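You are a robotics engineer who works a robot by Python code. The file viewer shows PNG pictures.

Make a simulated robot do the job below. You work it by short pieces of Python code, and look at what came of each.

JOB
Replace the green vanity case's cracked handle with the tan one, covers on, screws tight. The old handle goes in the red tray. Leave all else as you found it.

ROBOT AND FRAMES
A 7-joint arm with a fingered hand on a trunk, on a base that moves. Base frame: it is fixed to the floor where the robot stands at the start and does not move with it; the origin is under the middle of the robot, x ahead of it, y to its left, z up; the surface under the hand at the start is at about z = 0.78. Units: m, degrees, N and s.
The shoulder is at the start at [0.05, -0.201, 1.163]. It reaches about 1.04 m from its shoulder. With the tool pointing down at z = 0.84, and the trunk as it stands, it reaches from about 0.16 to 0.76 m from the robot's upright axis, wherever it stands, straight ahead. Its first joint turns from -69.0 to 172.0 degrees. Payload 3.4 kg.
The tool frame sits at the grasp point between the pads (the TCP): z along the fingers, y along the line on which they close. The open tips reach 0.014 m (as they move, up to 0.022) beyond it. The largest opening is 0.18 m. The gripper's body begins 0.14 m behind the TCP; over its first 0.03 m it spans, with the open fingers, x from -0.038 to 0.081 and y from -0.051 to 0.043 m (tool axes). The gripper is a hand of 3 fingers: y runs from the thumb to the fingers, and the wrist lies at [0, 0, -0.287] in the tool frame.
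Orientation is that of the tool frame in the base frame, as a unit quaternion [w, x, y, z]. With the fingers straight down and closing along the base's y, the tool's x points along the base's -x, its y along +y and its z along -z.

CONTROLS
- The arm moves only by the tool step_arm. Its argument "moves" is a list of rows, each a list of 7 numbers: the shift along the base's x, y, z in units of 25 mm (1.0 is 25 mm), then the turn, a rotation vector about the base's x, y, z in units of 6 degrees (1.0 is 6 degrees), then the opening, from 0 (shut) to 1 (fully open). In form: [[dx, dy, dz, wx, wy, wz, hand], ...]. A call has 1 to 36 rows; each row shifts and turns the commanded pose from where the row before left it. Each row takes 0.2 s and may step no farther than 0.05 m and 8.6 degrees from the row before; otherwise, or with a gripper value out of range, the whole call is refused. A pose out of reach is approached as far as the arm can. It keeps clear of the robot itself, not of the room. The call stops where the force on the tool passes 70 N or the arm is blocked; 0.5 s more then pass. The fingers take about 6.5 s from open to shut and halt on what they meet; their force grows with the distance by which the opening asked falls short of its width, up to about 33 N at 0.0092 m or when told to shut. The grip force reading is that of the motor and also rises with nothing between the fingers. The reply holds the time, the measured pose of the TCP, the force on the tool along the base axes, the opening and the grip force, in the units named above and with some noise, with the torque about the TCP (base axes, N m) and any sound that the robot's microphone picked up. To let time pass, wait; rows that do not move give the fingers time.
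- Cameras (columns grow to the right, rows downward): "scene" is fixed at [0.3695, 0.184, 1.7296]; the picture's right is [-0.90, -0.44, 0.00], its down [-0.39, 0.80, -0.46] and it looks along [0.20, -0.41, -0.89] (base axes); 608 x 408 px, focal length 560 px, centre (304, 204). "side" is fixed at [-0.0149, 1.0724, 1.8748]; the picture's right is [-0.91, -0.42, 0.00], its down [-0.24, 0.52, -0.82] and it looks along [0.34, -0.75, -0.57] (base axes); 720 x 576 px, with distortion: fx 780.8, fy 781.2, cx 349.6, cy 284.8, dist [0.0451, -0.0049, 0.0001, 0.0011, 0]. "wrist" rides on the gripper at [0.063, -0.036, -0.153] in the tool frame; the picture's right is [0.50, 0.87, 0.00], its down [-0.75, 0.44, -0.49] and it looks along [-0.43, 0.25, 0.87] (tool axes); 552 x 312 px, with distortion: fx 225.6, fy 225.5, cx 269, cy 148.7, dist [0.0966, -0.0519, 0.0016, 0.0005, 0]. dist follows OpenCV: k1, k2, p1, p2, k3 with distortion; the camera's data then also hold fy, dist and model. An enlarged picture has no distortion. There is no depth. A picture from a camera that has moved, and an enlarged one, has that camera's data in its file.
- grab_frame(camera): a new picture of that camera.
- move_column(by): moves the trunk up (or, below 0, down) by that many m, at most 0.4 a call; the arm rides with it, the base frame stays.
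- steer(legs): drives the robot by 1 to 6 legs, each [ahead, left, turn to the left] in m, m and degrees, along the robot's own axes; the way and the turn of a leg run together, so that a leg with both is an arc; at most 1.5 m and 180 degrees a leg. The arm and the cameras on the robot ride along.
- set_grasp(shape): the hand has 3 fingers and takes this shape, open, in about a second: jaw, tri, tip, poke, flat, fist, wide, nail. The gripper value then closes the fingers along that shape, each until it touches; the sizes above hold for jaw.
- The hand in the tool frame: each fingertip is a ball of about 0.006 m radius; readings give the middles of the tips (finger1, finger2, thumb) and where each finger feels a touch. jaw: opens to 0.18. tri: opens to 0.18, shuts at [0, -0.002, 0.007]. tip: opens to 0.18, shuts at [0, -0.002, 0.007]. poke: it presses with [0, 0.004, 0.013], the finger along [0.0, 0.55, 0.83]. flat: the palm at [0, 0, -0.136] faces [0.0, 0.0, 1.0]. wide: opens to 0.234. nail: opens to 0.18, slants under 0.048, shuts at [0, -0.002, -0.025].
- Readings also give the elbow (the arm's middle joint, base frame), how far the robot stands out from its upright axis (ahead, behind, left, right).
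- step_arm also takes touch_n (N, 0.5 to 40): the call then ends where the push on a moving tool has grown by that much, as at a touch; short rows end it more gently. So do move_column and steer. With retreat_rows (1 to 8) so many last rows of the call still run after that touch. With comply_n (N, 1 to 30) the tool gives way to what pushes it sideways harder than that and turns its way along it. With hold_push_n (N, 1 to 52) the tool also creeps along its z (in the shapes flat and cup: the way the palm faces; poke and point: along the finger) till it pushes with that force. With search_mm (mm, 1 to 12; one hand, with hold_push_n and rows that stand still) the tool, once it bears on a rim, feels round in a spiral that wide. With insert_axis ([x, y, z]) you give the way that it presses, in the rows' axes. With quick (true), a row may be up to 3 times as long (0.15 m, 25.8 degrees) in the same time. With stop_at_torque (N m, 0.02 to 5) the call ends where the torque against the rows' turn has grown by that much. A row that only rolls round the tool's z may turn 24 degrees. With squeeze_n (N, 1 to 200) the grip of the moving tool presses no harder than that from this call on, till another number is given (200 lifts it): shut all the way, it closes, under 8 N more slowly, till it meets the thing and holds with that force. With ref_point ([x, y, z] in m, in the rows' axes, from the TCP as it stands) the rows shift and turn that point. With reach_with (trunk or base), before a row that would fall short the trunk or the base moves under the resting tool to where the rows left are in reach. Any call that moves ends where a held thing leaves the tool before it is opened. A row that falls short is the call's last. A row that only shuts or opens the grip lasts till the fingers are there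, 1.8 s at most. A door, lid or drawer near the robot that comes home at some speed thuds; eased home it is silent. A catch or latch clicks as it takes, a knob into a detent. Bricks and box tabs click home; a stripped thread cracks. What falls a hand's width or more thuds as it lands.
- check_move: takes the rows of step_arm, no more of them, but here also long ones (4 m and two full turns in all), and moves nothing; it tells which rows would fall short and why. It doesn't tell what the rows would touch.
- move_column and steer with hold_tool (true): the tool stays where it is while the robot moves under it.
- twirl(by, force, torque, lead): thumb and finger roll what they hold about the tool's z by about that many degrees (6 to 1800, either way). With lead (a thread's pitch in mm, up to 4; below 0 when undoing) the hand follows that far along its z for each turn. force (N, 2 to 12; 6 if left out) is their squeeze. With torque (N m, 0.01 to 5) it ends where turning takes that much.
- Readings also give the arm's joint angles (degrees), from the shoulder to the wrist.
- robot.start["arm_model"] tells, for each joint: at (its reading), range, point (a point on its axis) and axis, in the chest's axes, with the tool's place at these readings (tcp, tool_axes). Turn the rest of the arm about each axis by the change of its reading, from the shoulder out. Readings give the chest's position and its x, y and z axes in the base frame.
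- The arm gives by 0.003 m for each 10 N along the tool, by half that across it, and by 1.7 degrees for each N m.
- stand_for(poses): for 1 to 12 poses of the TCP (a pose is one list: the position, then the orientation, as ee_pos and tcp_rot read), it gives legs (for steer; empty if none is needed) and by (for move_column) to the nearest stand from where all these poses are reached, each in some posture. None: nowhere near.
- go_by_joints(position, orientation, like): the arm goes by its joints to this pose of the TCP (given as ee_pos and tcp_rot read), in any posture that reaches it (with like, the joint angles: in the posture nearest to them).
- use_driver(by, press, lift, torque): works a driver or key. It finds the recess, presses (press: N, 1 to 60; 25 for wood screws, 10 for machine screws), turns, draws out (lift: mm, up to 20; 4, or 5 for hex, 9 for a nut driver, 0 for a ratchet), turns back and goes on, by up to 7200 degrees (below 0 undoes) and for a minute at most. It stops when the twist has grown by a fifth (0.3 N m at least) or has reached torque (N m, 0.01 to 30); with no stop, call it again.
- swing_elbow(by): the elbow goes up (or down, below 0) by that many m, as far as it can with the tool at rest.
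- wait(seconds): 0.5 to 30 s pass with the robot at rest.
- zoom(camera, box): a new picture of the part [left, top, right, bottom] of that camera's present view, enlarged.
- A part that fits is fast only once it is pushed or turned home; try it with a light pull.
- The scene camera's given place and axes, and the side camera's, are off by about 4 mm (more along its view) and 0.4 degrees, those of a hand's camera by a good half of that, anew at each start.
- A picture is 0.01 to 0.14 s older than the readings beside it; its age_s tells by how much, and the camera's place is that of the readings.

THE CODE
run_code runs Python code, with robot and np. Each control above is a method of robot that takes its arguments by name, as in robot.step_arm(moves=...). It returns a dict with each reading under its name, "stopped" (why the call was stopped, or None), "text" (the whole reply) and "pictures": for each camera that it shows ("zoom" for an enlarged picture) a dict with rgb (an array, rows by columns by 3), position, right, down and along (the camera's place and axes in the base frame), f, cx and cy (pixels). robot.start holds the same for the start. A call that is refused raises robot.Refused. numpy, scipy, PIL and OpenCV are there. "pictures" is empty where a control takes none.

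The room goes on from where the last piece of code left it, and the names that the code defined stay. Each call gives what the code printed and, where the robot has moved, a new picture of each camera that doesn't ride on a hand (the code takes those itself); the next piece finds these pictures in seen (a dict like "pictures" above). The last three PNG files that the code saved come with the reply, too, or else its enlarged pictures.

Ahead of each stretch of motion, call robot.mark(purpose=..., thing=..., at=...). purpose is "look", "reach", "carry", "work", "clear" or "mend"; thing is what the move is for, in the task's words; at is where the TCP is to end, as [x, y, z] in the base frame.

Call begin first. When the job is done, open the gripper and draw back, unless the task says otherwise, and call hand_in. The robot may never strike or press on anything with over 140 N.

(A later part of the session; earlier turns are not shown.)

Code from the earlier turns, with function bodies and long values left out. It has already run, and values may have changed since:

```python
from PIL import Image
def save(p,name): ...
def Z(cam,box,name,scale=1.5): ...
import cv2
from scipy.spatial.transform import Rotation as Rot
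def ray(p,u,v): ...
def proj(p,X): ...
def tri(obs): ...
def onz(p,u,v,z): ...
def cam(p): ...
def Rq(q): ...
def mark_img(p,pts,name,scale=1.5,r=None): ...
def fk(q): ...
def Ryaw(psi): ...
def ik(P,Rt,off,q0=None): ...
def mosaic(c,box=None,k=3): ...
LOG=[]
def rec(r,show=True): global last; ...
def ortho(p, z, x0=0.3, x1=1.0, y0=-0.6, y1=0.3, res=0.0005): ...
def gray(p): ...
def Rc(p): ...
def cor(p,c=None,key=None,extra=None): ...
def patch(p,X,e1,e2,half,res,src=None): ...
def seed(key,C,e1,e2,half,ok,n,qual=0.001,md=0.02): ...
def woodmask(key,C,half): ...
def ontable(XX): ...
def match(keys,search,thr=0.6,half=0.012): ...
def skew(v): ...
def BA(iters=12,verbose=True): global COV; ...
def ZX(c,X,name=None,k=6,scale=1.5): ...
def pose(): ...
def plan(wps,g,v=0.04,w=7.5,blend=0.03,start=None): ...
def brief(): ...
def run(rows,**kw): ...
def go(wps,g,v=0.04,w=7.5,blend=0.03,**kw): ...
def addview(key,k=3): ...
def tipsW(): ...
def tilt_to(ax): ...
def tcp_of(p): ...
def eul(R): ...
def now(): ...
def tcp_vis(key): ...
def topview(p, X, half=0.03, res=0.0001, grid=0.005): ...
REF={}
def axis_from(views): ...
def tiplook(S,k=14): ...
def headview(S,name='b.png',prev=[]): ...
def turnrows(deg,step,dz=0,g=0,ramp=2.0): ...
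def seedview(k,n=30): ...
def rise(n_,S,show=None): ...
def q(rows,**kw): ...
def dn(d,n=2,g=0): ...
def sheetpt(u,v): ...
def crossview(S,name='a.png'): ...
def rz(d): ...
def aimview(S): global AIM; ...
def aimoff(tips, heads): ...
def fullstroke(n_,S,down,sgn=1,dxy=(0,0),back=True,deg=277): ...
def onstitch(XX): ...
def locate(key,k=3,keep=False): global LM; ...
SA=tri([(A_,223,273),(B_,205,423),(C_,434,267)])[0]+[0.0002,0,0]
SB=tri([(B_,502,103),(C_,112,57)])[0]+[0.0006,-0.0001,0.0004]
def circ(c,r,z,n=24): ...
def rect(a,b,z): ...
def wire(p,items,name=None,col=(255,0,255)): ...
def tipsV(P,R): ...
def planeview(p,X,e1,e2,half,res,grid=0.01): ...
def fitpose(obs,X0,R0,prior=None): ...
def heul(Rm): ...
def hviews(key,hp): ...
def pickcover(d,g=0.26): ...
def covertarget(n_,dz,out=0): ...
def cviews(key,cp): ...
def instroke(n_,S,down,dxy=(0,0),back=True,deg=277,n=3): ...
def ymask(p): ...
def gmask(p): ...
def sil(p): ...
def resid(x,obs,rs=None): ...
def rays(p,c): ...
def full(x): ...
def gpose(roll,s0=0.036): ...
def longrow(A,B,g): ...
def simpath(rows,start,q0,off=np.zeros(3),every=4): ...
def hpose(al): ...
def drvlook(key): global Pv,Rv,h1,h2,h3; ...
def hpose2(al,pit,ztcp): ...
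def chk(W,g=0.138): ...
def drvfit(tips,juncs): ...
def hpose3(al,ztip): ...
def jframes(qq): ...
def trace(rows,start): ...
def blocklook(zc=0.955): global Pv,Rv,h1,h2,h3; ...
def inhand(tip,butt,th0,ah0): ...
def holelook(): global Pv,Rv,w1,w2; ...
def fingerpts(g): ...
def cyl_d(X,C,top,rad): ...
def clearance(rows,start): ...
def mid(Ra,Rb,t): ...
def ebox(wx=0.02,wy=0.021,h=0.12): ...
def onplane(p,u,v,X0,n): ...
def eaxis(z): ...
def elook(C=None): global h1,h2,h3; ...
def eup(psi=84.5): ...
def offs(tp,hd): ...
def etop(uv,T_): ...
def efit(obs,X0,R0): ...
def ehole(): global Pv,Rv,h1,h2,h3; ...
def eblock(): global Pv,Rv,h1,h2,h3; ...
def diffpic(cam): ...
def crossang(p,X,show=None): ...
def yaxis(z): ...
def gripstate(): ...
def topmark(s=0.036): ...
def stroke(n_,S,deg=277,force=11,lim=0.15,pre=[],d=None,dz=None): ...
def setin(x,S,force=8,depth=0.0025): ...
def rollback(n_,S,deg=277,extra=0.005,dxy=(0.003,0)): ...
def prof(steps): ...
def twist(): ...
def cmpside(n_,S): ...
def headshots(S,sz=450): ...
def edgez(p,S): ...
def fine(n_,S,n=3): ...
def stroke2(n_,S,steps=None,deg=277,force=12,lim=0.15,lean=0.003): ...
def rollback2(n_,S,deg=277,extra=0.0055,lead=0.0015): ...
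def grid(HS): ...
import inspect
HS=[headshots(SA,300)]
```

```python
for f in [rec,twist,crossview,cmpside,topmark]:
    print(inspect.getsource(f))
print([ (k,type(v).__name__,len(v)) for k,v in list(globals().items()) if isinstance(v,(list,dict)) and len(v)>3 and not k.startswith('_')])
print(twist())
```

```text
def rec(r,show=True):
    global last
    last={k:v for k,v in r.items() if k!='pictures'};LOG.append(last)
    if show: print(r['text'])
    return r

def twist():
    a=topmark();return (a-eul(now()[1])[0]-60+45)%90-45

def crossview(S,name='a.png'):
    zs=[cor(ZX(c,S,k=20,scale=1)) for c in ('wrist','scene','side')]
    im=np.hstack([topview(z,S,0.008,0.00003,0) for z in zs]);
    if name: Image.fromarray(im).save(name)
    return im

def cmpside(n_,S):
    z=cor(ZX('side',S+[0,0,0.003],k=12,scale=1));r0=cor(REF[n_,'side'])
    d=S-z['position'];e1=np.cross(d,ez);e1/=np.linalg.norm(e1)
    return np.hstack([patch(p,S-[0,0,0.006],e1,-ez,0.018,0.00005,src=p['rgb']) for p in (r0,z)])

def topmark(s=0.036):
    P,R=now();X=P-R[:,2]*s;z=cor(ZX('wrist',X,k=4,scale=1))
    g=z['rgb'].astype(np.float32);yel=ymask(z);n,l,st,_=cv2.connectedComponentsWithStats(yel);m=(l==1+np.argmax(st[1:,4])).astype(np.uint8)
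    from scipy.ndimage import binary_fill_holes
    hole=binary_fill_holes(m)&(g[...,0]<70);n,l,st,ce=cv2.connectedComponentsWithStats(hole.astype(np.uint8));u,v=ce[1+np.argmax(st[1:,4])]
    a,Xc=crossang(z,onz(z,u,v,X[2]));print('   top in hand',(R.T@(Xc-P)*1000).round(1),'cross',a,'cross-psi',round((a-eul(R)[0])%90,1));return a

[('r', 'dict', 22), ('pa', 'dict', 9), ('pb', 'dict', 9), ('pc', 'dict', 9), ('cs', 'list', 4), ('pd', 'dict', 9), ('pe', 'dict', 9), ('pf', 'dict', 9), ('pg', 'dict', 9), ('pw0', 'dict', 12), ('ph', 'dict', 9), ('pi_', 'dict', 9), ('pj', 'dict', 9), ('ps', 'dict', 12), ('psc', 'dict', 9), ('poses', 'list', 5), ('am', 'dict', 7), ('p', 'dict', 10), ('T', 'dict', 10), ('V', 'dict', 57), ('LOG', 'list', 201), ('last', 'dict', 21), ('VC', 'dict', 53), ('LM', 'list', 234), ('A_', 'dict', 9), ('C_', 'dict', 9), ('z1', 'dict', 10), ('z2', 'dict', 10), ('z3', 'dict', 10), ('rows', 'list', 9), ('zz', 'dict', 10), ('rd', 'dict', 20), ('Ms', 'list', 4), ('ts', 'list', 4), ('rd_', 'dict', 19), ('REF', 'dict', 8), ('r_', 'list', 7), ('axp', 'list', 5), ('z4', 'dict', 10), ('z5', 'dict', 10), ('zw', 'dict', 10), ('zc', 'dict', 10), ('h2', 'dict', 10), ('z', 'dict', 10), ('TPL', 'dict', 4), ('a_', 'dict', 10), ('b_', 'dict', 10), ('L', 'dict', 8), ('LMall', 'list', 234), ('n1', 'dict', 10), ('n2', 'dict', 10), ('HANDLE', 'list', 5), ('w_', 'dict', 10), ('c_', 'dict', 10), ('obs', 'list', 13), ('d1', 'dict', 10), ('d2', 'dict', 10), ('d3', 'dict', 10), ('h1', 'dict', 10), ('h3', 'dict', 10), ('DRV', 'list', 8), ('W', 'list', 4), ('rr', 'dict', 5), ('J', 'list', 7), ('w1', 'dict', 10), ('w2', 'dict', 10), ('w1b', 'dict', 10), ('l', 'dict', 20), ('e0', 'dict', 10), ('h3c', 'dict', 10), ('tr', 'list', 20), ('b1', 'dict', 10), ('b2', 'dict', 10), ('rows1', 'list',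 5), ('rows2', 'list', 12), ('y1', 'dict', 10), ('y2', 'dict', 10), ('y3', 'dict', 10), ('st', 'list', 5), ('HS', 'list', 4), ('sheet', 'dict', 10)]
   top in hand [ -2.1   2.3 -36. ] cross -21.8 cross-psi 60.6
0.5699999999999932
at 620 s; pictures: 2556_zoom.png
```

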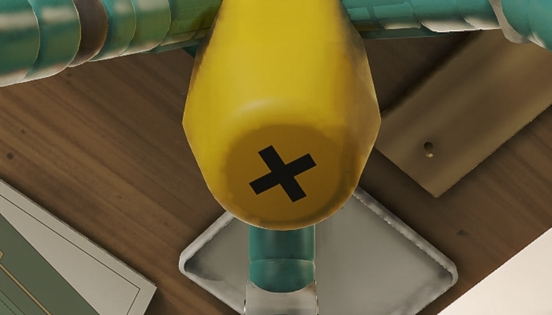

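```python
for i,l in enumerate(LOG):
    try:
        qn=l['tcp_rot'];R_=Rot.from_quat([qn[1],qn[2],qn[3],qn[0]]).as_matrix()
        ex_=[t for t in l['text'].split('\n') if t.split(':')[0] not in ('time_s','ee_pos','tcp_rot','contact_force','torque','finger_gap','gripper_force','shape','fingertips','joint angles','elbow','trunk travel left (down, up)','robot x, y, heading','stands out','chest position','chest axes','touch',"joints allow a turn about the tool's z of",'mean force')]
        print(i,l['time_s'],[round(v*1000) for v in l['ee_pos']],round(eul(R_)[0]),'Fz',l['contact_force'][2],'Tz',l['torque'][2],'g',l['gripper_force'],' | '.join(ex_)[:260])
    except Exception as e: print(i,e)
```

```text
.1 [511, -408, 836] -155 Fz 0.2 Tz 0.0 g 12.2 stopped in row 5: the force on the tool changed by as much as was asked; the commanded pose now lies on the row's line, as far along as the tool got
67 199.2 [511, -408, 836] -155 Fz 0.0 Tz 0.02 g 0.1 
68 204.0 [764, 176, 857] -174 Fz -0.9 Tz -0.02 g 0.0 
69 205.3 [764, 177, 837] -174 Fz -0.3 Tz 0.01 g 0.0 
70 206.9 [764, 177, 837] -174 Fz -0.5 Tz 0.04 g 8.6 
71 208.6 [764, 177, 872] -174 Fz 0.2 Tz 0.01 g 0.1 stopped in row 4: the held thing left the tool; the commanded pose is now the measured one
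72 211.5 [766, 186, 831] -175 Fz -0.3 Tz 0.01 g 0.0 
73 214.5 [766, 186, 832] -175 Fz 0.1 Tz 0.01 g 9.9 
74 221.3 [487, -111, 953] 86 Fz -1.4 Tz -0.02 g 9.7 
75 222.8 [488, -110, 940] 86 Fz 0.5 Tz 0.0 g 9.8 
76 224.6 [490, -109, 925] 86 Fz -0.3 Tz 0.0 g 10.3 
77 225.5 [491, -110, 925] 86 Fz -0.1 Tz 0.01 g 0.0 
78 228.5 [670, -184, 804] 115 Fz -0.1 Tz 0.01 g 0.1 
79 229.8 [670, -188, 795] 115 Fz 1.7 Tz -0.01 g 0.1 
80 231.9 [671, -187, 794] 115 Fz 1.6 Tz 0.01 g 5.3 
81 233.7 [671, -189, 810] 115 Fz -0.9 Tz 0.04 g 7.5 
82 236.7 [485, -209, 925] 117 Fz -0.7 Tz 0.01 g 8.4 
83 237.9 [487, -208, 919] 115 Fz -0.5 Tz -0.01 g 8.0 
84 238.7 [487, -206, 919] 115 Fz -1.6 Tz 0.01 g 8.2 
85 240.0 [487, -207, 912] 115 Fz 2.5 Tz -0.01 g 7.7 
86 241.2 [487, -206, 911] 115 Fz 0.2 Tz -0.03 g 0.0 
87 244.8 [679, -55, 804] 176 Fz 0.3 Tz -0.01 g 0.0 
88 246.1 [681, -55, 794] 176 Fz 2.5 Tz -0.01 g 0.0 
89 248.3 [682, -56, 794] 176 Fz 3.9 Tz -0.02 g 7.9 
90 249.7 [681, -56, 809] 176 Fz -2.3 Tz 0.05 g 8.4 
91 252.7 [507, -8, 923] 175 Fz -1.7 Tz -0.02 g 8.1 
92 253.9 [505, -16, 920] 175 Fz -1.1 Tz -0.02 g 7.9 
93 254.5 [506, -14, 920] 175 Fz -1.0 Tz 0.0 g 8.0 
94 256.1 [505, -14, 912] 175 Fz 0.9 Tz -0.03 g 7.7 
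95 257.5 [506, -13, 910] 175 Fz 0.0 Tz 0.03 g 0.1 
96 261.3 [718, -397, 998] 85 Fz 0.3 Tz -0.01 g 0.1 
97 263.1 [717, -396, 935] 85 Fz 0.3 Tz 0.06 g 0.0 
98 265.3 [717, -395, 937] 85 Fz -0.1 Tz -0.05 g 32.9 
99 272.4 [486, -208, 1071] -94 Fz -0.4 Tz -0.02 g 33.1 
100 273.6 [488, -208, 1065] -94 Fz -0.2 Tz -0.01 g 33.1 
101 274.8 [486, -209, 1059] -94 Fz 3.9 Tz 0.0 g 32.9 
102 278.4 [486, -208, 1059] -11 Fz 7.8 Tz 0.0 g 33.2 
103 282.3 [488, -208, 1063] -94 Fz 0.2 Tz -0.04 g 32.7 stopped in row 16: the held thing left the tool; the commanded pose is now the measured one
104 322.3 [511, -177, 963] 158 Fz 0.3 Tz 0.0 g 0.0 
105 324.2 [510, -193, 932] 158 Fz 1.2 Tz 0.01 g 0.2 
106 325.9 [510, -193, 932] 158 Fz -0.1 Tz 0.0 g 1.3 
107 327.2 [510, -193, 932] 158 Fz 0.8 Tz 0.03 g 12.0 
108 328.1 [510, -194, 932] 158 Fz 1.0 Tz 0.0 g 22.4 
109 329.8 [509, -199, 971] 158 Fz -0.2 Tz 0.02 g 23.9 
110 333.3 [707, -390, 1031] 102 Fz -0.8 Tz 0.03 g 26.0 
111 334.9 [709, -393, 1008] 100 Fz -0.6 Tz 0.01 g 26.5 
112 336.5 [709, -393, 1005] 97 Fz 0.4 Tz -0.02 g 26.9 stopped in row 6: the force on the tool changed by as much as was asked; the commanded pose now lies on the row's line, as far along as the tool got
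113 337.4 [711, -393, 1009] 98 Fz -1.1 Tz 0.03 g 27.8 
114 339.3 [718, -390, 992] 97 Fz -1.6 Tz -0.03 g 27.4 
115 342.3 [706, -393, 940] 93 Fz 0.2 Tz -0.03 g 27.5 
116 344.0 [706, -394, 940] 93 Fz -0.2 Tz -0.02 g 0.0 
117 347.6 [711, -478, 1046] 84 Fz -0.2 Tz 0.02 g 0.1 
118 349.6 [711, -479, 934] 85 Fz 0.0 Tz 0.01 g 0.0 
119 351.8 [712, -479, 934] 85 Fz -1.8 Tz -0.01 g 32.8 
120 354.1 [709, -478, 1016] 85 Fz -3.0 Tz 0.01 g 33.1 
121 357.8 [491, -206, 1076] 84 Fz -2.9 Tz 0.03 g 33.3 
122 358.9 [491, -206, 1068] 84 Fz -3.6 Tz 0.0 g 33.1 
123 425.1 [494, -207, 968] 84 Fz -3.8 Tz -0.01 g 32.5 turned: 0.0 | stopped: it turns freely and follows no thread
124 430.0 [733, -478, 1013] 24 Fz -3.3 Tz -0.01 g 32.9 
125 433.9 [733, -478, 929] 24 Fz -1.6 Tz 0.03 g 32.7 
126 435.6 [732, -480, 928] 24 Fz -0.9 Tz 0.06 g 0.0 
127 438.0 [734, -479, 929] 24 Fz 0.1 Tz -0.02 g 0.1 
128 440.8 [719, -458, 996] 55 Fz -0.4 Tz 0.04 g 0.1 
129 443.6 [723, -456, 996] 73 Fz -0.4 Tz 0.01 g 8.1 
130 449.5 [716, -456, 996] -98 Fz 0.4 Tz -0.02 g 7.1 
131 450.7 [716, -456, 995] -98 Fz -0.2 Tz 0.02 g 0.0 
132 454.5 [718, -365, 999] 171 Fz -0.7 Tz -0.02 g 0.0 
133 456.9 [719, -368, 938] 171 Fz 0.4 Tz 0.0 g 0.1 
134 459.0 [718, -368, 938] 171 Fz -0.6 Tz 0.03 g 16.1 
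135 464.2 [486, -209, 1073] -75 Fz -0.3 Tz 0.01 g 16.1 
136 466.1 [493, -206, 1065] -75 Fz 1.4 Tz 0.0 g 16.0 stopped in row 5: the force on the tool changed by as much as was asked; the commanded pose now lies on the row's line, as far along as the tool got
137 467.6 [485, -208, 1064] -75 Fz 8.8 Tz -0.02 g 16.5 
138 468.9 [485, -208, 1063] -105 Fz 11.5 Tz -0.01 g 15.7 
139 472.5 [485, -209, 1064] 8 Fz 10.8 Tz 0.0 g 15.4 
140 477.0 [486, -208, 1066] -75 Fz -0.9 Tz 0.01 g 16.3 
141 478.3 [490, -207, 1062] -75 Fz 5.3 Tz -0.01 g 16.2 
142 482.5 [487, -209, 1060] 8 Fz 9.5 Tz -0.03 g 15.6 
143 486.9 [485, -208, 1064] -75 Fz 0.2 Tz 0.01 g 16.2 
144 488.4 [490, -209, 1062] -75 Fz 6.6 Tz -0.03 g 15.8 
145 493.0 [485, -206, 1060] 8 Fz 8.1 Tz -0.03 g 16.1 
146 497.3 [488, -208, 1064] -75 Fz -1.6 Tz 0.01 g 16.2 
147 498.5 [488, -207, 1061] -75 Fz 1.7 Tz 0.02 g 16.5 
148 503.8 [488, -208, 1059] 8 Fz 12.0 Tz 0.0 g 15.8 
149 507.3 [486, -210, 1062] -165 Fz -1.4 Tz 0.03 g 15.5 
150 508.6 [484, -210, 1060] -165 Fz 11.8 Tz -0.01 g 16.2 
151 511.2 [485, -210, 1060] 135 Fz 10.6 Tz -0.01 g 15.9 
152 513.2 [485, -209, 1060] 117 Fz 8.9 Tz -0.03 g 16.7 
153 514.9 [485, -210, 1060] 102 Fz 10.4 Tz 0.01 g 16.7 
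154 516.3 [485, -209, 1060] 87 Fz 9.9 Tz -0.01 g 15.9 
155 518.0 [487, -210, 1060] 72 Fz 9.6 Tz 0.01 g 15.8 
156 519.6 [486, -209, 1059] 48 Fz 9.8 Tz 0.01 g 16.4 
157 521.5 [485, -209, 1059] 24 Fz 9.2 Tz 0.0 g 15.7 
158 523.2 [486, -209, 1059] 0 Fz 9.9 Tz 0.02 g 16.3 
159 524.7 [486, -208, 1059] -20 Fz 10.0 Tz 0.02 g 16.0 
160 528.2 [486, -211, 1064] 167 Fz -0.7 Tz 0.01 g 16.1 
161 529.5 [486, -210, 1060] -179 Fz 7.0 Tz 0.01 g 24.4 
162 530.3 [487, -211, 1058] -179 Fz 18.5 Tz -0.02 g 24.5 
163 531.4 [487, -210, 1058] 169 Fz 18.1 Tz 0.01 g 23.8 
164 532.8 [486, -210, 1058] 157 Fz 18.1 Tz 0.01 g 24.2 
165 534.1 [487, -209, 1058] 145 Fz 17.9 Tz 0.01 g 24.6 
166 535.6 [487, -209, 1058] 125 Fz 17.4 Tz -0.01 g 23.9 
167 537.1 [487, -210, 1058] 105 Fz 17.2 Tz -0.01 g 23.2 
168 538.6 [485, -210, 1058] 85 Fz 18.2 Tz 0.01 g 24.2 
169 540.3 [485, -210, 1058] 65 Fz 17.7 Tz 0.01 g 23.6 
170 546.5 [506, -10, 1067] -93 Fz -0.3 Tz -0.02 g 16.3 
171 547.7 [508, -12, 1063] -93 Fz 4.2 Tz -0.02 g 15.9 
172 551.6 [502, -10, 1062] 10 Fz 10.5 Tz 0.01 g 15.6 
173 556.0 [504, -12, 1067] -73 Fz -1.1 Tz 0.0 g 16.0 
174 557.3 [509, -8, 1062] -73 Fz 6.1 Tz 0.0 g 15.7 
175 561.4 [503, -15, 1062] 10 Fz 9.0 Tz -0.01 g 16.2 
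176 565.8 [507, -10, 1066] -73 Fz -1.0 Tz -0.02 g 16.2 
177 567.1 [509, -10, 1061] -73 Fz 6.3 Tz 0.01 g 15.7 
178 571.2 [502, -13, 1060] 10 Fz 11.7 Tz 0.0 g 16.0 
179 575.6 [510, -12, 1065] -73 Fz -0.8 Tz 0.0 g 16.1 
180 576.9 [508, -9, 1060] -73 Fz 9.5 Tz -0.01 g 16.4 
181 581.2 [503, -15, 1060] 10 Fz 10.2 Tz 0.05 g 16.1 
182 585.7 [509, -11, 1065] -73 Fz -1.4 Tz -0.03 g 16.6 
183 587.2 [510, -11, 1060] -73 Fz 6.8 Tz 0.04 g 16.3 
184 592.2 [502, -13, 1059] 10 Fz 10.0 Tz 0.01 g 15.9 
185 595.8 [505, -15, 1065] -164 Fz -0.8 Tz 0.0 g 16.1 
186 597.3 [504, -16, 1061] -164 Fz 12.9 Tz 0.02 g 24.2 
187 598.3 [503, -11, 1061] -164 Fz 20.8 Tz 0.0 g 24.2 
188 599.3 [503, -11, 1061] -173 Fz 19.8 Tz 0.0 g 23.5 
189 600.5 [503, -12, 1061] 178 Fz 19.7 Tz 0.01 g 23.7 
190 601.5 [503, -11, 1061] 169 Fz 19.1 Tz 0.01 g 24.6 
191 602.8 [504, -12, 1060] 160 Fz 19.6 Tz 0.04 g 24.3 
192 603.9 [503, -12, 1060] 151 Fz 18.9 Tz -0.02 g 23.7 
193 604.9 [504, -12, 1060] 142 Fz 18.5 Tz 0.02 g 23.9 
194 607.0 [501, -16, 1062] 142 Fz 1.5 Tz 0.03 g 16.1 
195 608.0 [501, -17, 1064] 142 Fz -0.6 Tz -0.01 g 16.1 
196 609.3 [500, -18, 1060] 142 Fz 5.7 Tz 0.0 g 15.8 
197 611.2 [503, -14, 1058] 142 Fz 13.9 Tz -0.01 g 24.0 
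198 613.9 [504, -13, 1058] 104 Fz 19.2 Tz 0.03 g 24.4 
199 617.0 [502, -13, 1058] 56 Fz 20.2 Tz -0.03 g 23.7 
200 619.9 [503, -11, 1058] 8 Fz 19.4 Tz 0.03 g 24.1
at 620 s; pictures: none, as the robot has not moved
```

```python
for i,l in enumerate(LOG[:45]):
    try:
        qn=l['tcp_rot'];R_=Rot.from_quat([qn[1],qn[2],qn[3],qn[0]]).as_matrix()
        ex_=[t for t in l['text'].split('\n') if t.split(':')[0] not in ('time_s','ee_pos','tcp_rot','contact_force','torque','finger_gap','gripper_force','shape','fingertips','joint angles','elbow','trunk travel left (down, up)','robot x, y, heading','stands out','chest position','chest axes','touch',"joints allow a turn about the tool's z of",'mean force')]
        print(i,l['time_s'],[round(v*1000) for v in l['ee_pos']],round(eul(R_)[0]),'J7',l['joint angles'][6],'Fz',l['contact_force'][2],'Tz',l['torque'][2],'g',l['gripper_force'],' | '.join(ex_)[:300])
    except Exception as e: print(i,e)
print(REF.keys())
Image.fromarray(np.vstack([cmpside('A',SA),cmpside('B',SB)])).save('a.png')
```

```text
0 1.9 [579, -9, 1060] 0 J7 165.9 Fz -0.2 Tz 0.0 g 0.0 
1 3.7 [579, -11, 1159] 0 J7 161.7 Fz -0.5 Tz 0.0 g 0.1 
2 7.6 [717, -392, 1020] 84 J7 16.1 Fz 0.4 Tz -0.04 g 0.0 
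3 9.3 [720, -390, 937] 85 J7 16.1 Fz 0.7 Tz -0.01 g 0.0 
4 11.1 [719, -392, 935] 84 J7 16.3 Fz -0.5 Tz 0.01 g 33.3 
5 14.9 [485, -206, 1078] 84 J7 62.9 Fz -0.4 Tz 0.01 g 33.0 
6 16.3 [481, -207, 1062] 85 J7 62.2 Fz -1.3 Tz 0.0 g 33.4 
7 16.3 [481, -207, 1062] 85 J7 62.2 Fz -1.2 Tz 0.04 g 33.0 turned: 0.0 | stopped: fingers can't tell where a hand driver's tip is: roll it with them, or take a power driver
8 17.6 [479, -206, 1054] 85 J7 62.0 Fz 10.8 Tz 0.03 g 33.3 
9 19.7 [482, -212, 1055] 130 J7 16.1 Fz 8.1 Tz 0.01 g 33.3 
10 24.2 [494, -204, 1055] -80 J7 -132.7 Fz 7.6 Tz 0.01 g 33.2 
11 26.5 [486, -208, 1056] -81 J7 -132.3 Fz 8.5 Tz -0.01 g 32.4 
12 30.2 [487, -209, 1060] 7 J7 139.7 Fz -0.4 Tz -0.02 g 33.4 
13 36.9 [487, -206, 1062] 7 J7 139.9 Fz -0.9 Tz 0.01 g 33.3 
14 43.6 [487, -208, 1061] 7 J7 139.6 Fz -0.6 Tz -0.01 g 32.8 
15 50.3 [486, -208, 1060] 7 J7 139.4 Fz -1.5 Tz 0.01 g 33.2 
16 54.4 [486, -206, 1058] -68 J7 -144.5 Fz 5.0 Tz -0.02 g 33.0 
17 58.1 [487, -209, 1061] 7 J7 139.9 Fz -1.0 Tz 0.02 g 33.3 
18 62.2 [487, -207, 1058] -68 J7 -143.7 Fz 7.9 Tz 0.02 g 32.9 
19 69.3 [487, -207, 1060] -68 J7 -144.3 Fz 14.1 Tz -0.01 g 32.9 
20 76.4 [487, -207, 1060] -69 J7 -144.1 Fz 12.8 Tz 0.03 g 32.4 
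21 80.3 [487, -208, 1064] 7 J7 140.4 Fz -0.7 Tz 0.01 g 33.3 
22 81.4 [484, -210, 1065] 7 J7 140.2 Fz -0.3 Tz 0.0 g 33.0 
23 85.7 [486, -207, 1058] -84 J7 -128.9 Fz 6.2 Tz -0.03 g 32.5 
24 90.8 [504, -12, 1061] 85 J7 86.4 Fz -0.9 Tz 0.01 g 33.2 
25 92.7 [504, -13, 1055] 85 J7 86.3 Fz 3.3 Tz 0.01 g 33.1 
26 93.6 [504, -16, 1055] 90 J7 81.9 Fz 4.9 Tz 0.02 g 33.3 
27 94.5 [504, -16, 1055] 94 J7 76.8 Fz 6.2 Tz -0.08 g 32.8 
28 95.4 [503, -14, 1055] 99 J7 72.6 Fz 5.0 Tz -0.01 g 33.1 
29 97.1 [502, -12, 1054] 85 J7 86.3 Fz 14.7 Tz 0.02 g 33.2 
30 98.0 [502, -12, 1054] 91 J7 80.1 Fz 14.6 Tz -0.03 g 32.6 
31 98.9 [504, -14, 1055] 98 J7 73.2 Fz 13.8 Tz 0.02 g 32.7 
32 102.0 [502, -12, 1056] -47 J7 -139.8 Fz 14.6 Tz -0.05 g 33.6 
33 105.9 [503, -14, 1058] 36 J7 134.2 Fz -1.0 Tz -0.01 g 32.4 
34 110.0 [504, -11, 1057] -47 J7 -140.0 Fz 11.2 Tz -0.02 g 33.2 
35 114.0 [504, -13, 1059] 36 J7 133.9 Fz -1.6 Tz 0.02 g 32.4 
36 118.1 [504, -12, 1056] -47 J7 -140.1 Fz 13.6 Tz 0.01 g 32.9 
37 122.0 [504, -13, 1060] 36 J7 133.4 Fz -1.0 Tz 0.0 g 33.2 
38 126.1 [503, -11, 1056] -47 J7 -140.2 Fz 11.6 Tz -0.04 g 32.9 
39 130.0 [502, -13, 1060] 36 J7 133.3 Fz -1.4 Tz 0.0 g 32.5 
40 134.1 [503, -13, 1058] -47 J7 -140.1 Fz 14.2 Tz -0.01 g 33.1 
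41 138.2 [503, -13, 1062] 36 J7 132.8 Fz -0.5 Tz 0.0 g 32.5 
42 142.5 [502, -12, 1058] -29 J7 -158.5 Fz 11.1 Tz -0.05 g 32.5 
43 145.6 [504, -13, 1062] 144 J7 25.9 Fz -0.6 Tz -0.02 g 32.7 
44 148.9 [504, -12, 1058] -36 J7 -151.6 Fz 8.9 Tz -0.03 g 32.4 
dict_keys([('A', 'scene'), ('A', 'side'), ('B', 'scene'), ('B', 'side'), ('pinA', 'scene'), ('pinA', 'side'), ('pinB', 'scene'), ('pinB', 'side')])
at 620 s; pictures: a.png
```

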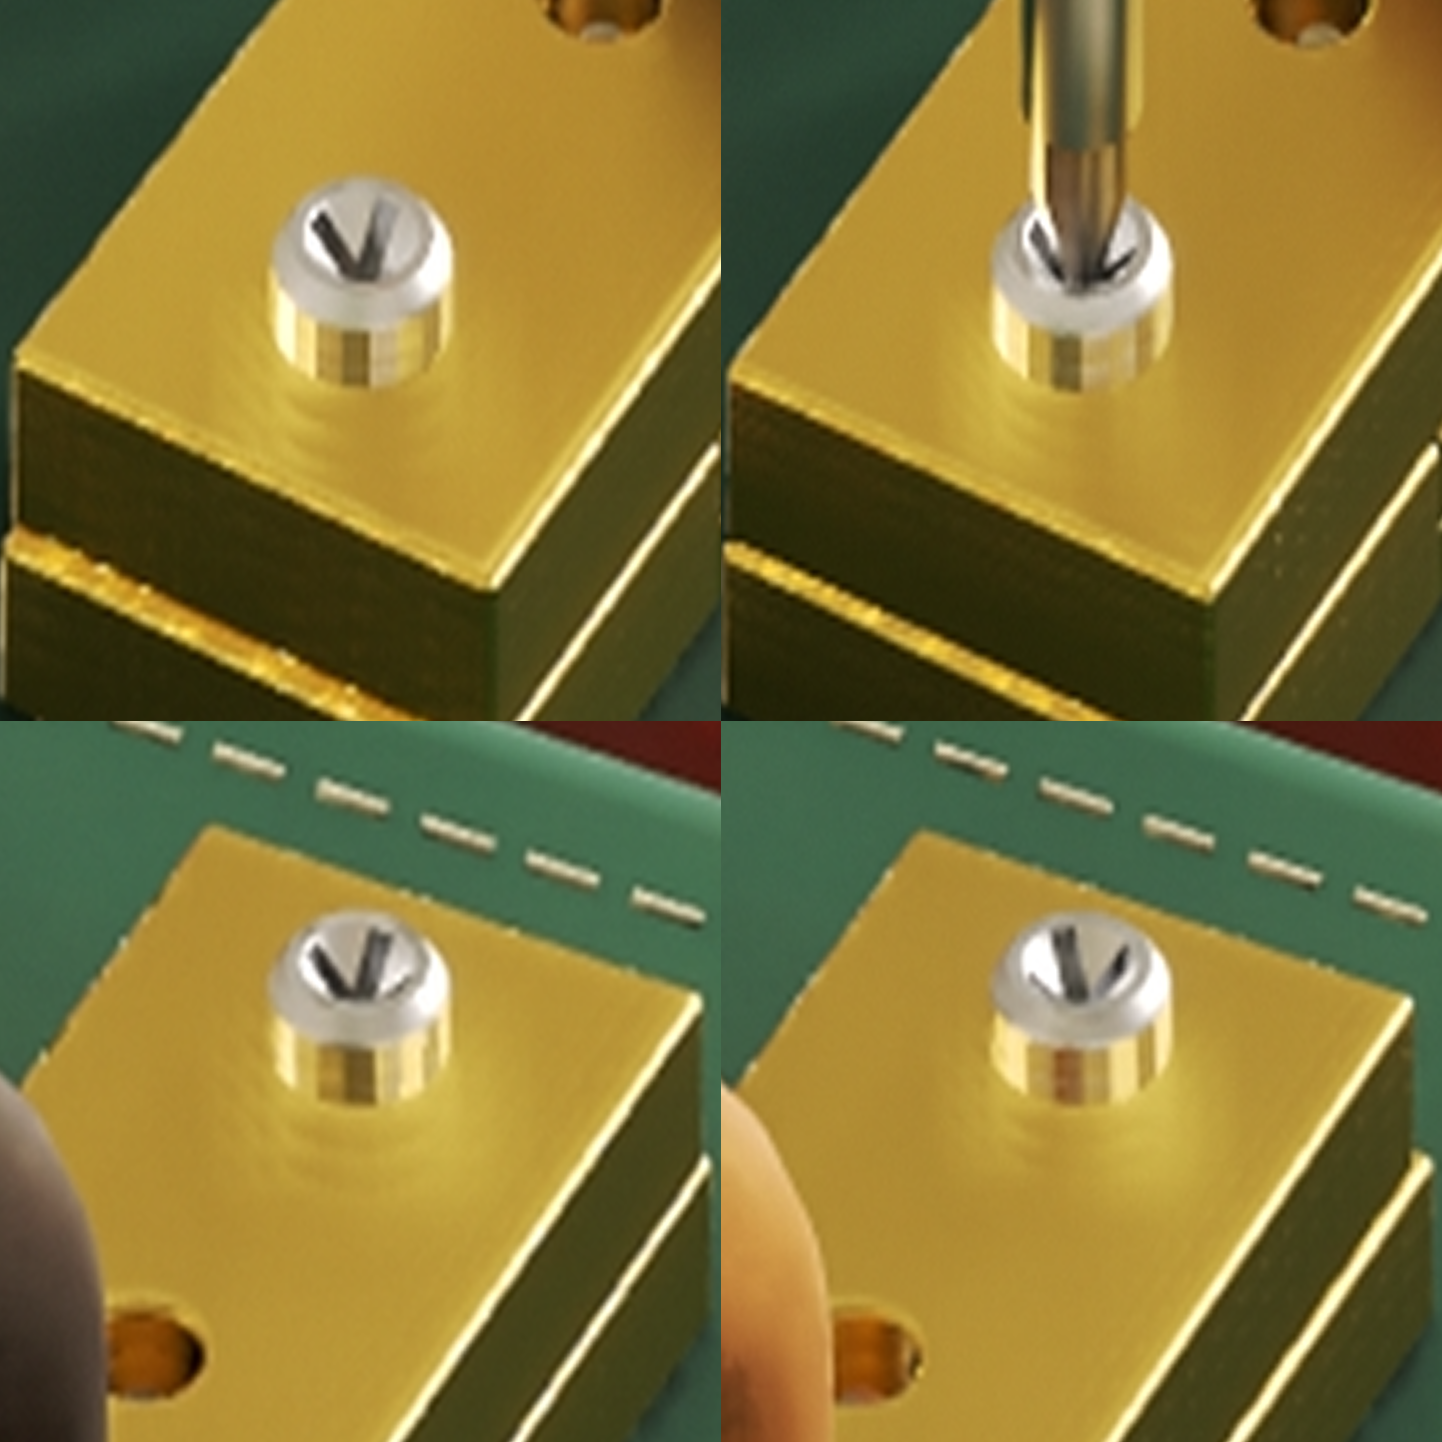

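```python
g=robot.grab_frame(camera='wrist');print([k for k in g]);print(g['text'])
im=crossview(SA)
```

```text
['stopped', 'text', 'taken', 'pictures']
taken
at 620 s; pictures: a.png
```

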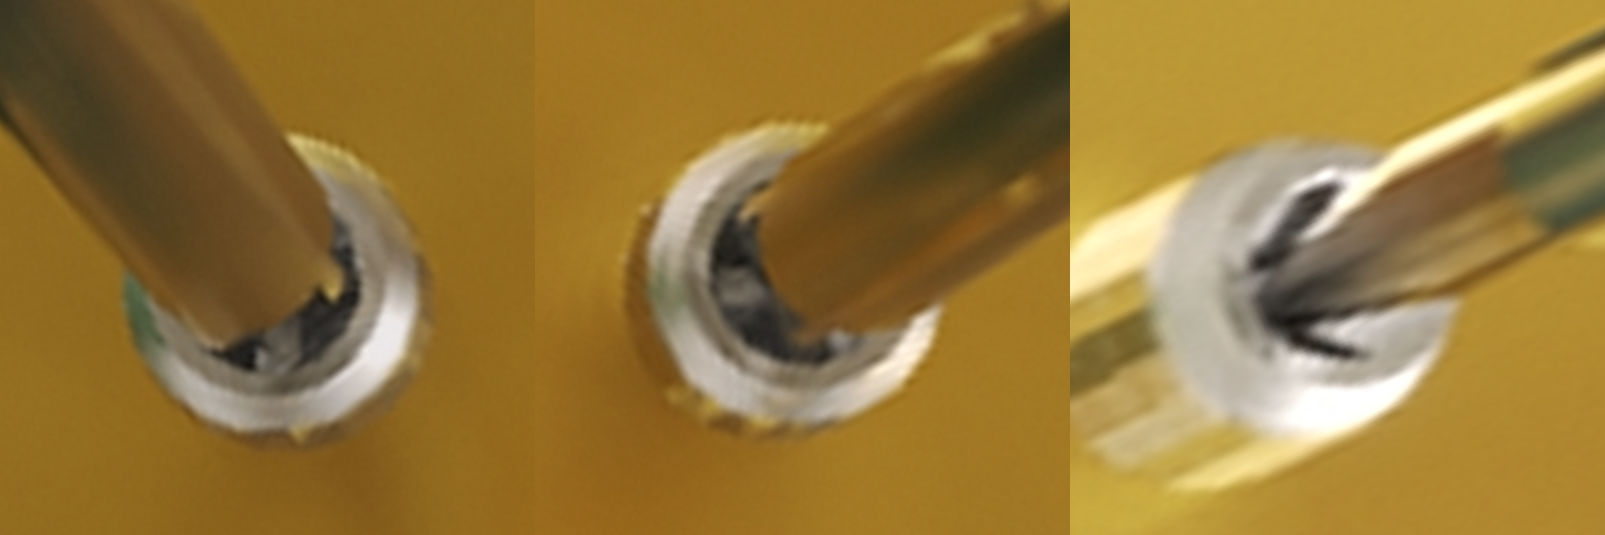

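```python
robot.mark(purpose='work',thing='left screw: check that it is tight',at=[0.5034,-0.0125,1.057])
rows=dn(-0.0085,3)+turnrows(40,12,ramp=2)+dn(0.009,4)+[[0]*7]*2
r=q(rows);gripstate();topmark()
HS=[headshots(SA,300)];Image.fromarray(headshots(SA)).save('a.png')
```

```text
622.8 [ 0.5025 -0.0126  1.0581] [48.03  0.06  0.17] F [-0.3, -0.1, 21.8] T [0.04, 0.09, -0.01] gap 0.0279 ['mean force: [-0.66, 0.07, 20.5]']
   ang [ 4 -4  3] r [16.4 16.9 16.3] z [6.6 6.6 4.1] N 23.7 J7 124.0
   top in hand [ -2.1   2.1 -36. ] cross 18.8 cross-psi 60.8
at 623 s; pictures: scene, side, a.png
```

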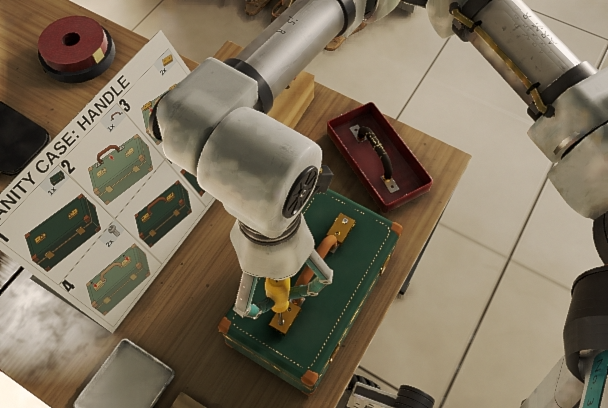

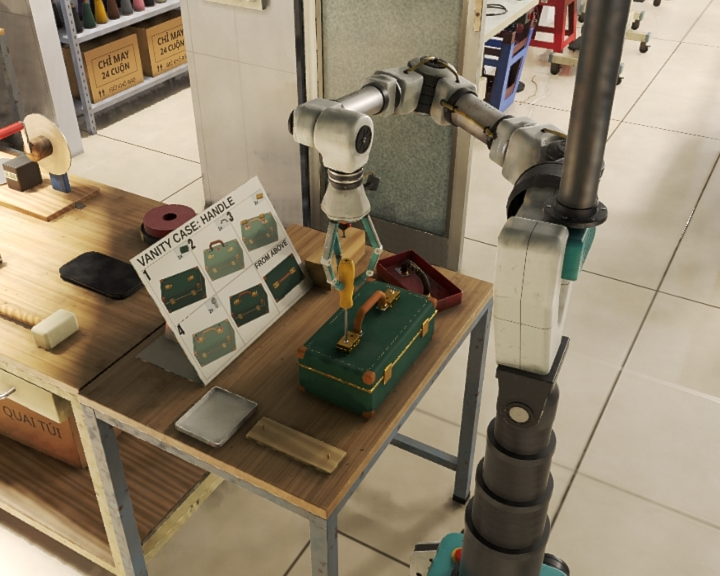

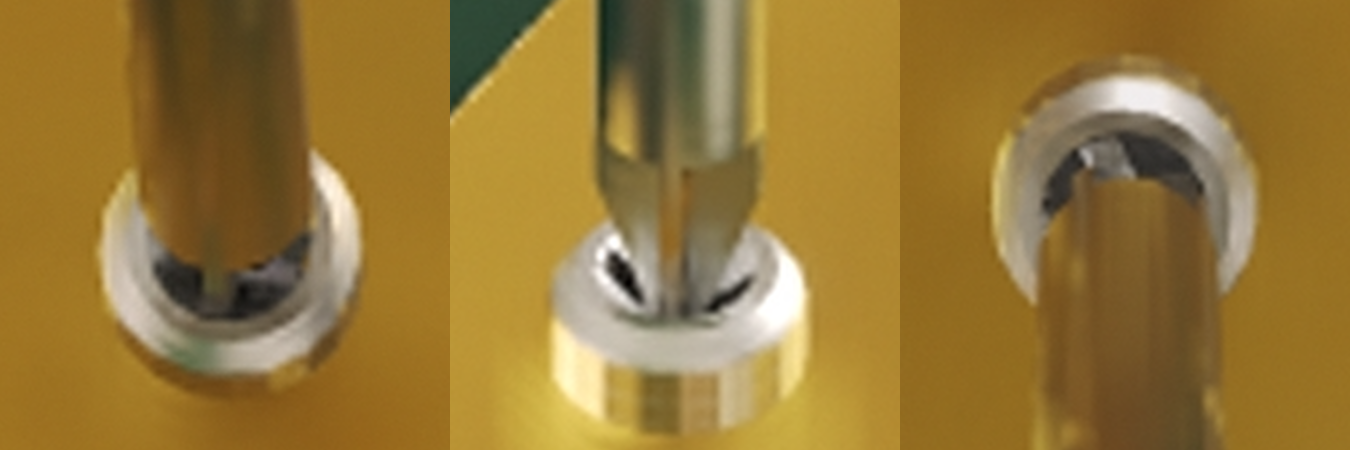

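```python
rows=[[0,0,0,0,0,-a/6,0] for a in [2,2,2]+[1.2]*16]
r=q(rows,stop_at_torque=0.06);gripstate();topmark()
HS.append(headshots(SA,300));Image.fromarray(np.vstack(HS)).save('b.png');im=crossview(SA)
```

```text
627.7 [ 0.5022 -0.0118  1.0582] [22.79  0.1   0.23] F [0.0, 0.4, 18.7] T [0.07, 0.1, 0.02] gap 0.0283 []
   ang [-3 -5  3] r [17.2 16.2 16.3] z [6.2 6.1 4.1] N 23.9 J7 149.0
   top in hand [ -2.    2.3 -36. ] cross -5.3 cross-psi 61.9
at 628 s; pictures: scene, side, b.png, a.png
```

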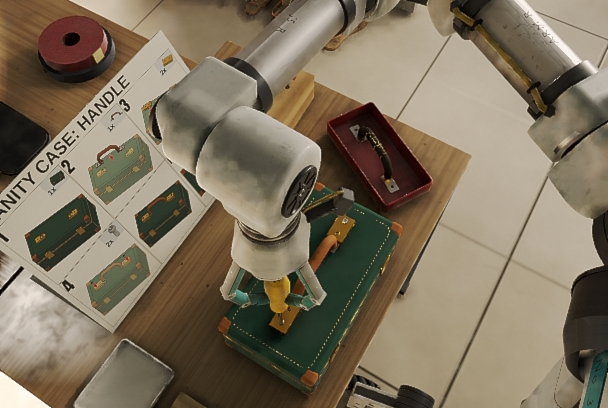

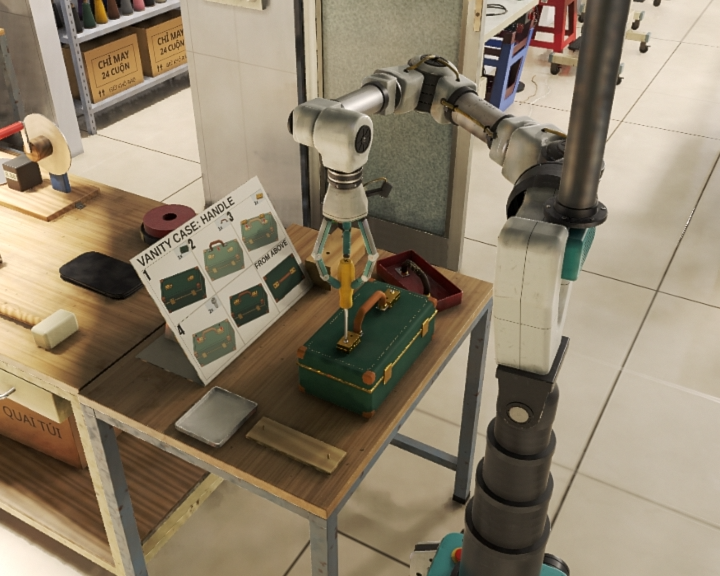

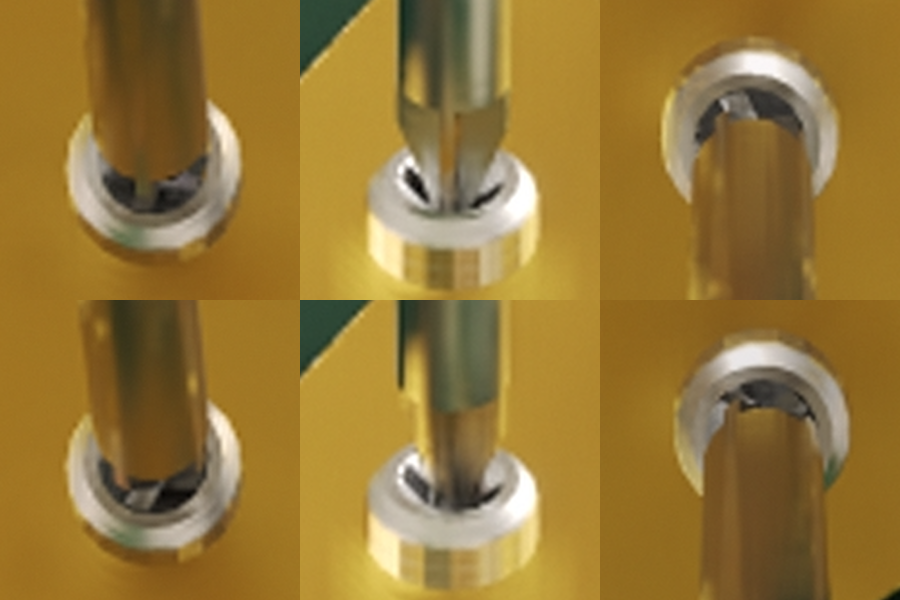

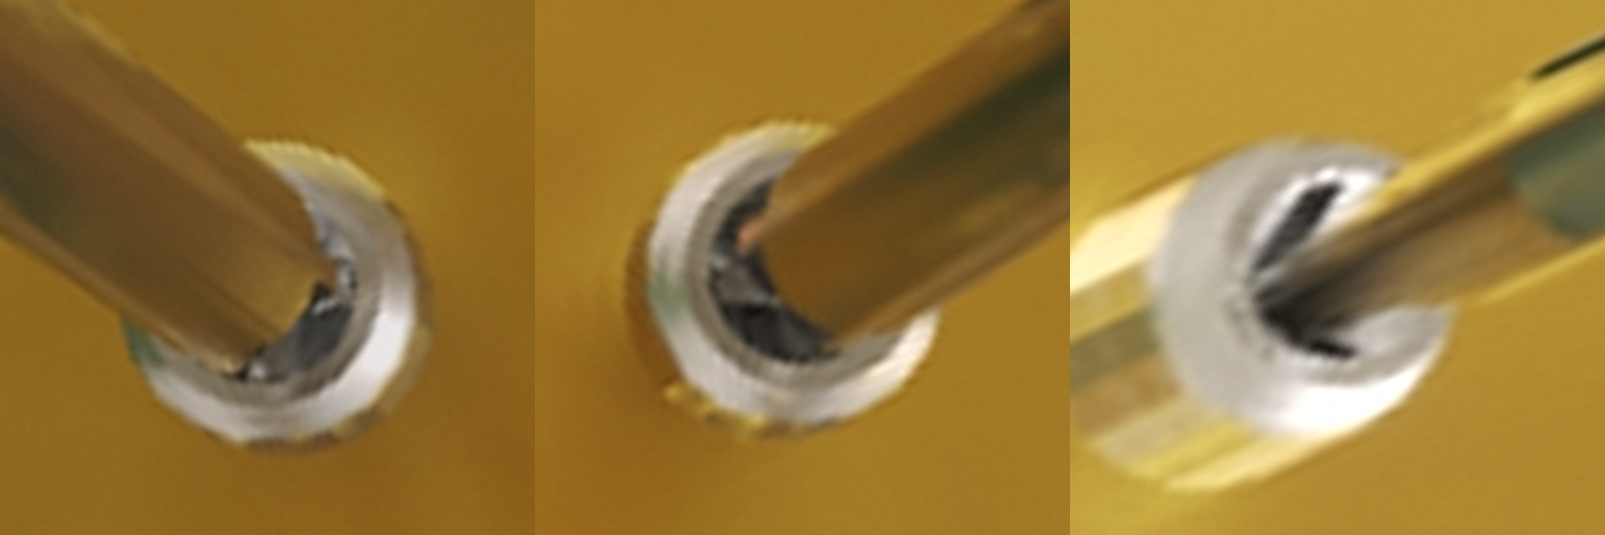

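```python
Ts=[]
for i in range(6):
    r=rec(robot.wait(seconds=0.5),i==0);Ts.append(r['torque']+r['contact_force'])
print(np.array(Ts));print(np.mean(Ts,0).round(3))
```

```text
time_s: 628.2
ee_pos: [0.5039, -0.0122, 1.0594]
tcp_rot: [0.001, -0.197, 0.98, 0.002]
contact_force: [-0.8, 0.2, 18.4]
mean force: [-0.24, 0.86, 19.12]
torque: [0.09, 0.08, 0.01]
finger_gap: 0.0283
gripper_force: 23.8
shape: jaw
fingertips: [[0.0154, 0.0077, 0.0062], [-0.0133, 0.0092, 0.0061], [0.0009, -0.0163, 0.0041]]
touch: [[0.0111, 0.0071, 0.0066], [-0.011, 0.0077, 0.0061], [0.0, -0.0132, 0.005]]
joint angles: [99.4, 36.9, -86.5, 117.9, -80.5, 94.1, 148.9]
elbow: [0.484, -0.3654, 1.3174]
trunk travel left (down, up): [-0.372, 0.17]
robot x, y, heading: [0.1368, 0.0394, 0.2]
stands out: [0.478, 0.286, 0.259, 0.479]
chest position: [0.1412, 0.036, 1.2673]
chest axes: [[0.9997, 0.0026, -0.0258], [-0.0026, 1.0, 0.0031], [0.0258, -0.003, 0.9997]]
[[ 0.09  0.08  0.01 -0.8   0.2  18.4 ]
 [ 0.09  0.09  0.04 -1.    1.3  18.3 ]
 [ 0.07  0.09 -0.01 -0.9   0.4  18.9 ]
 [ 0.07  0.1   0.01 -0.4   2.   19.7 ]
 [ 0.08  0.04 -0.01 -0.6   0.3  19.  ]
 [ 0.07  0.03  0.   -0.6  -0.6  19.  ]]
[ 0.078  0.072  0.007 -0.717  0.6   18.883]
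at 631 s; pictures: scene, side
```

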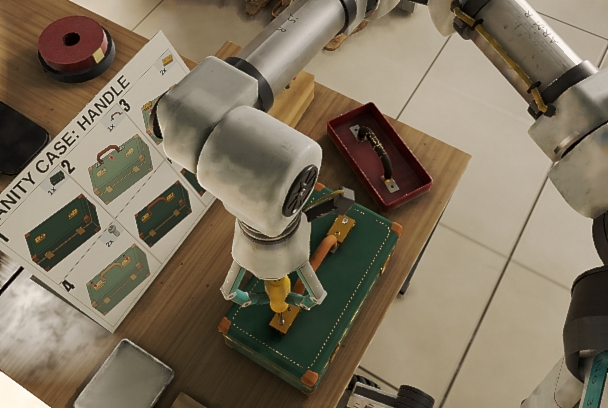

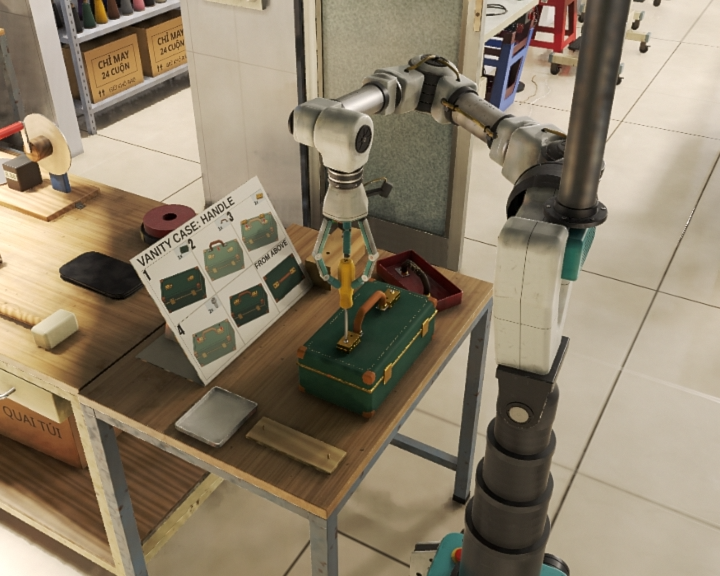

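```python
import os,glob
fs=sorted(glob.glob('*.png'));print(os.getcwd(),len(fs),fs[:5],fs[-40:])
im=Image.open([f for f in fs if 'zoom' in f][-1]);print(im.size,im.info)
```

```text
/workdir/runs/start0 3 ['a.png', 'b.png', 'c.png'] ['a.png', 'b.png', 'c.png']
Traceback (most recent call last):
  File "code196", line 3, in <module>
    im=Image.open([f for f in fs if 'zoom' in f][-1]);print(im.size,im.info)
                  ~~~~~~~~~~~~~~~~~~~~~~~~~~~~~~^^^^
IndexError: list index out of range
at 631 s; pictures: none, as the robot has not moved
```

```python
pics=[(k,v) for k,v in list(globals().items()) if isinstance(v,dict) and 'rgb' in v]
print(len(pics))
th=[]
for k,v in pics:
    t=cv2.resize(v['rgb'],(220,160),interpolation=cv2.INTER_AREA).copy();cv2.putText(t,k,(3,16),cv2.FONT_HERSHEY_SIMPLEX,0.6,(255,0,255),2);th.append(t)
while len(th)%8: th.append(th[0]*0)
Image.fromarray(np.vstack([np.hstack(th[i:i+8]) for i in range(0,len(th),8)])).save('a.png')
```

```text
48
at 631 s; pictures: a.png
```

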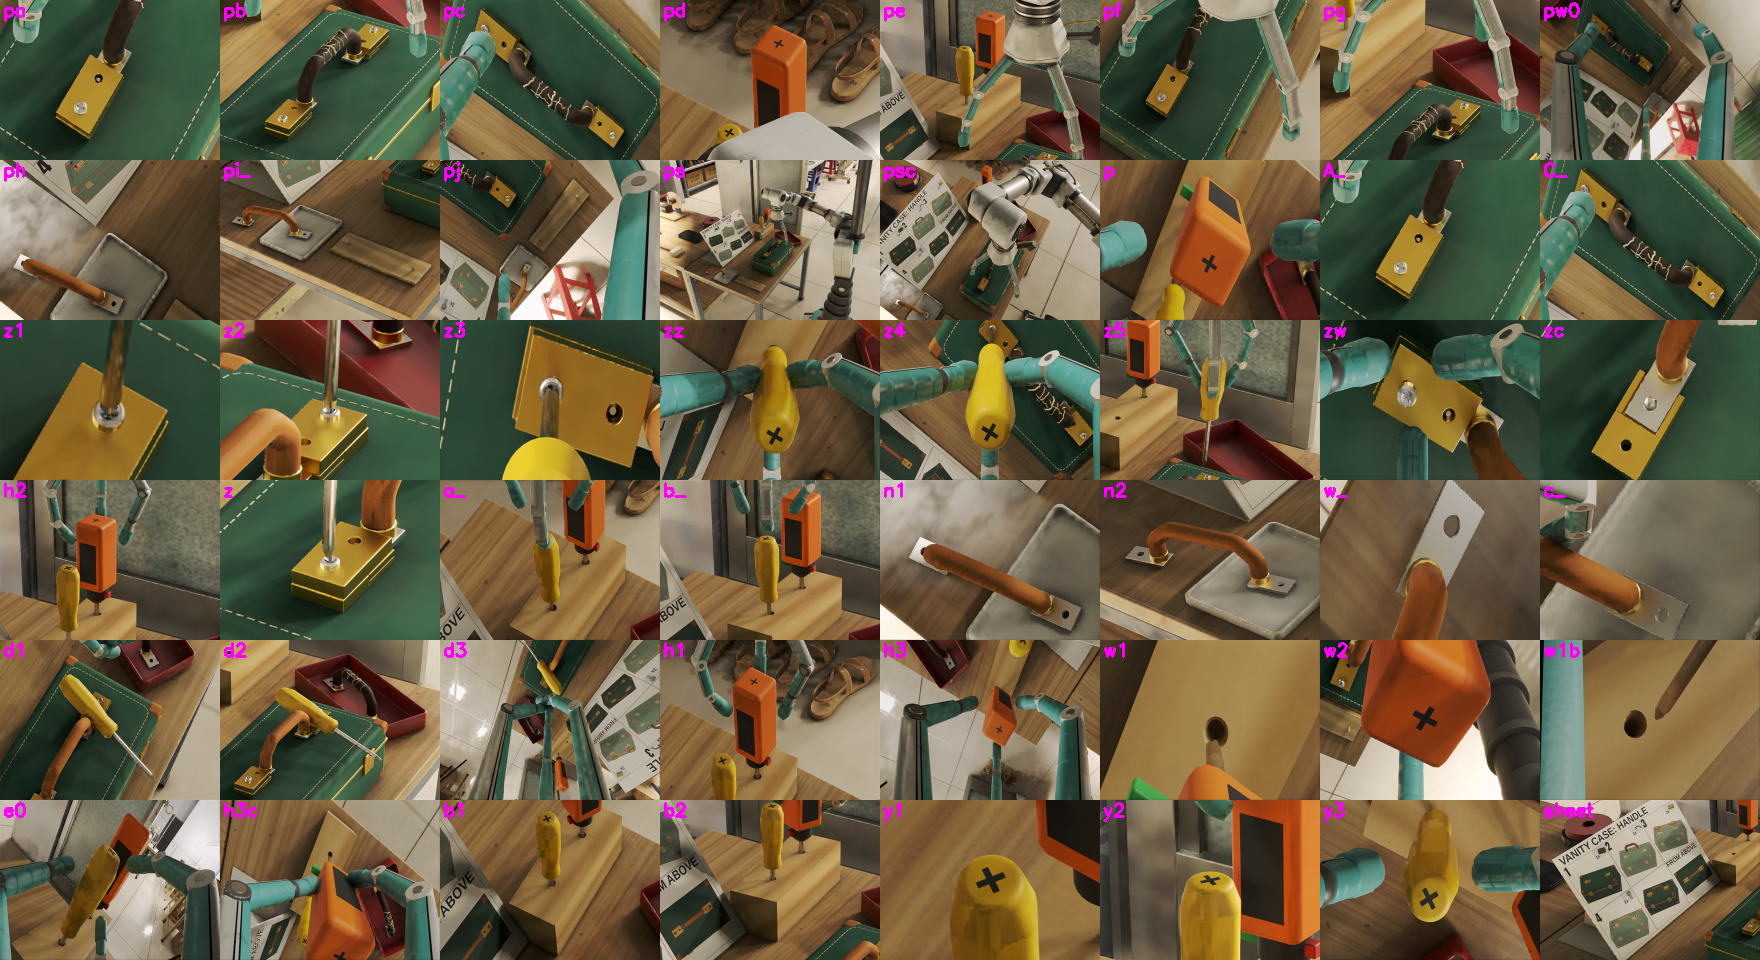

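```python
s1=robot.zoom(camera='side',box=[120,170,320,395])['pictures']['zoom']
s2=robot.zoom(camera='scene',box=[0,30,230,335])['pictures']['zoom']
s3=robot.zoom(camera='scene',box=[55,215,165,325])['pictures']['zoom']
```

```text
at 631 s; pictures: 2600_zoom.png, 2601_zoom.png, 2602_zoom.png
```

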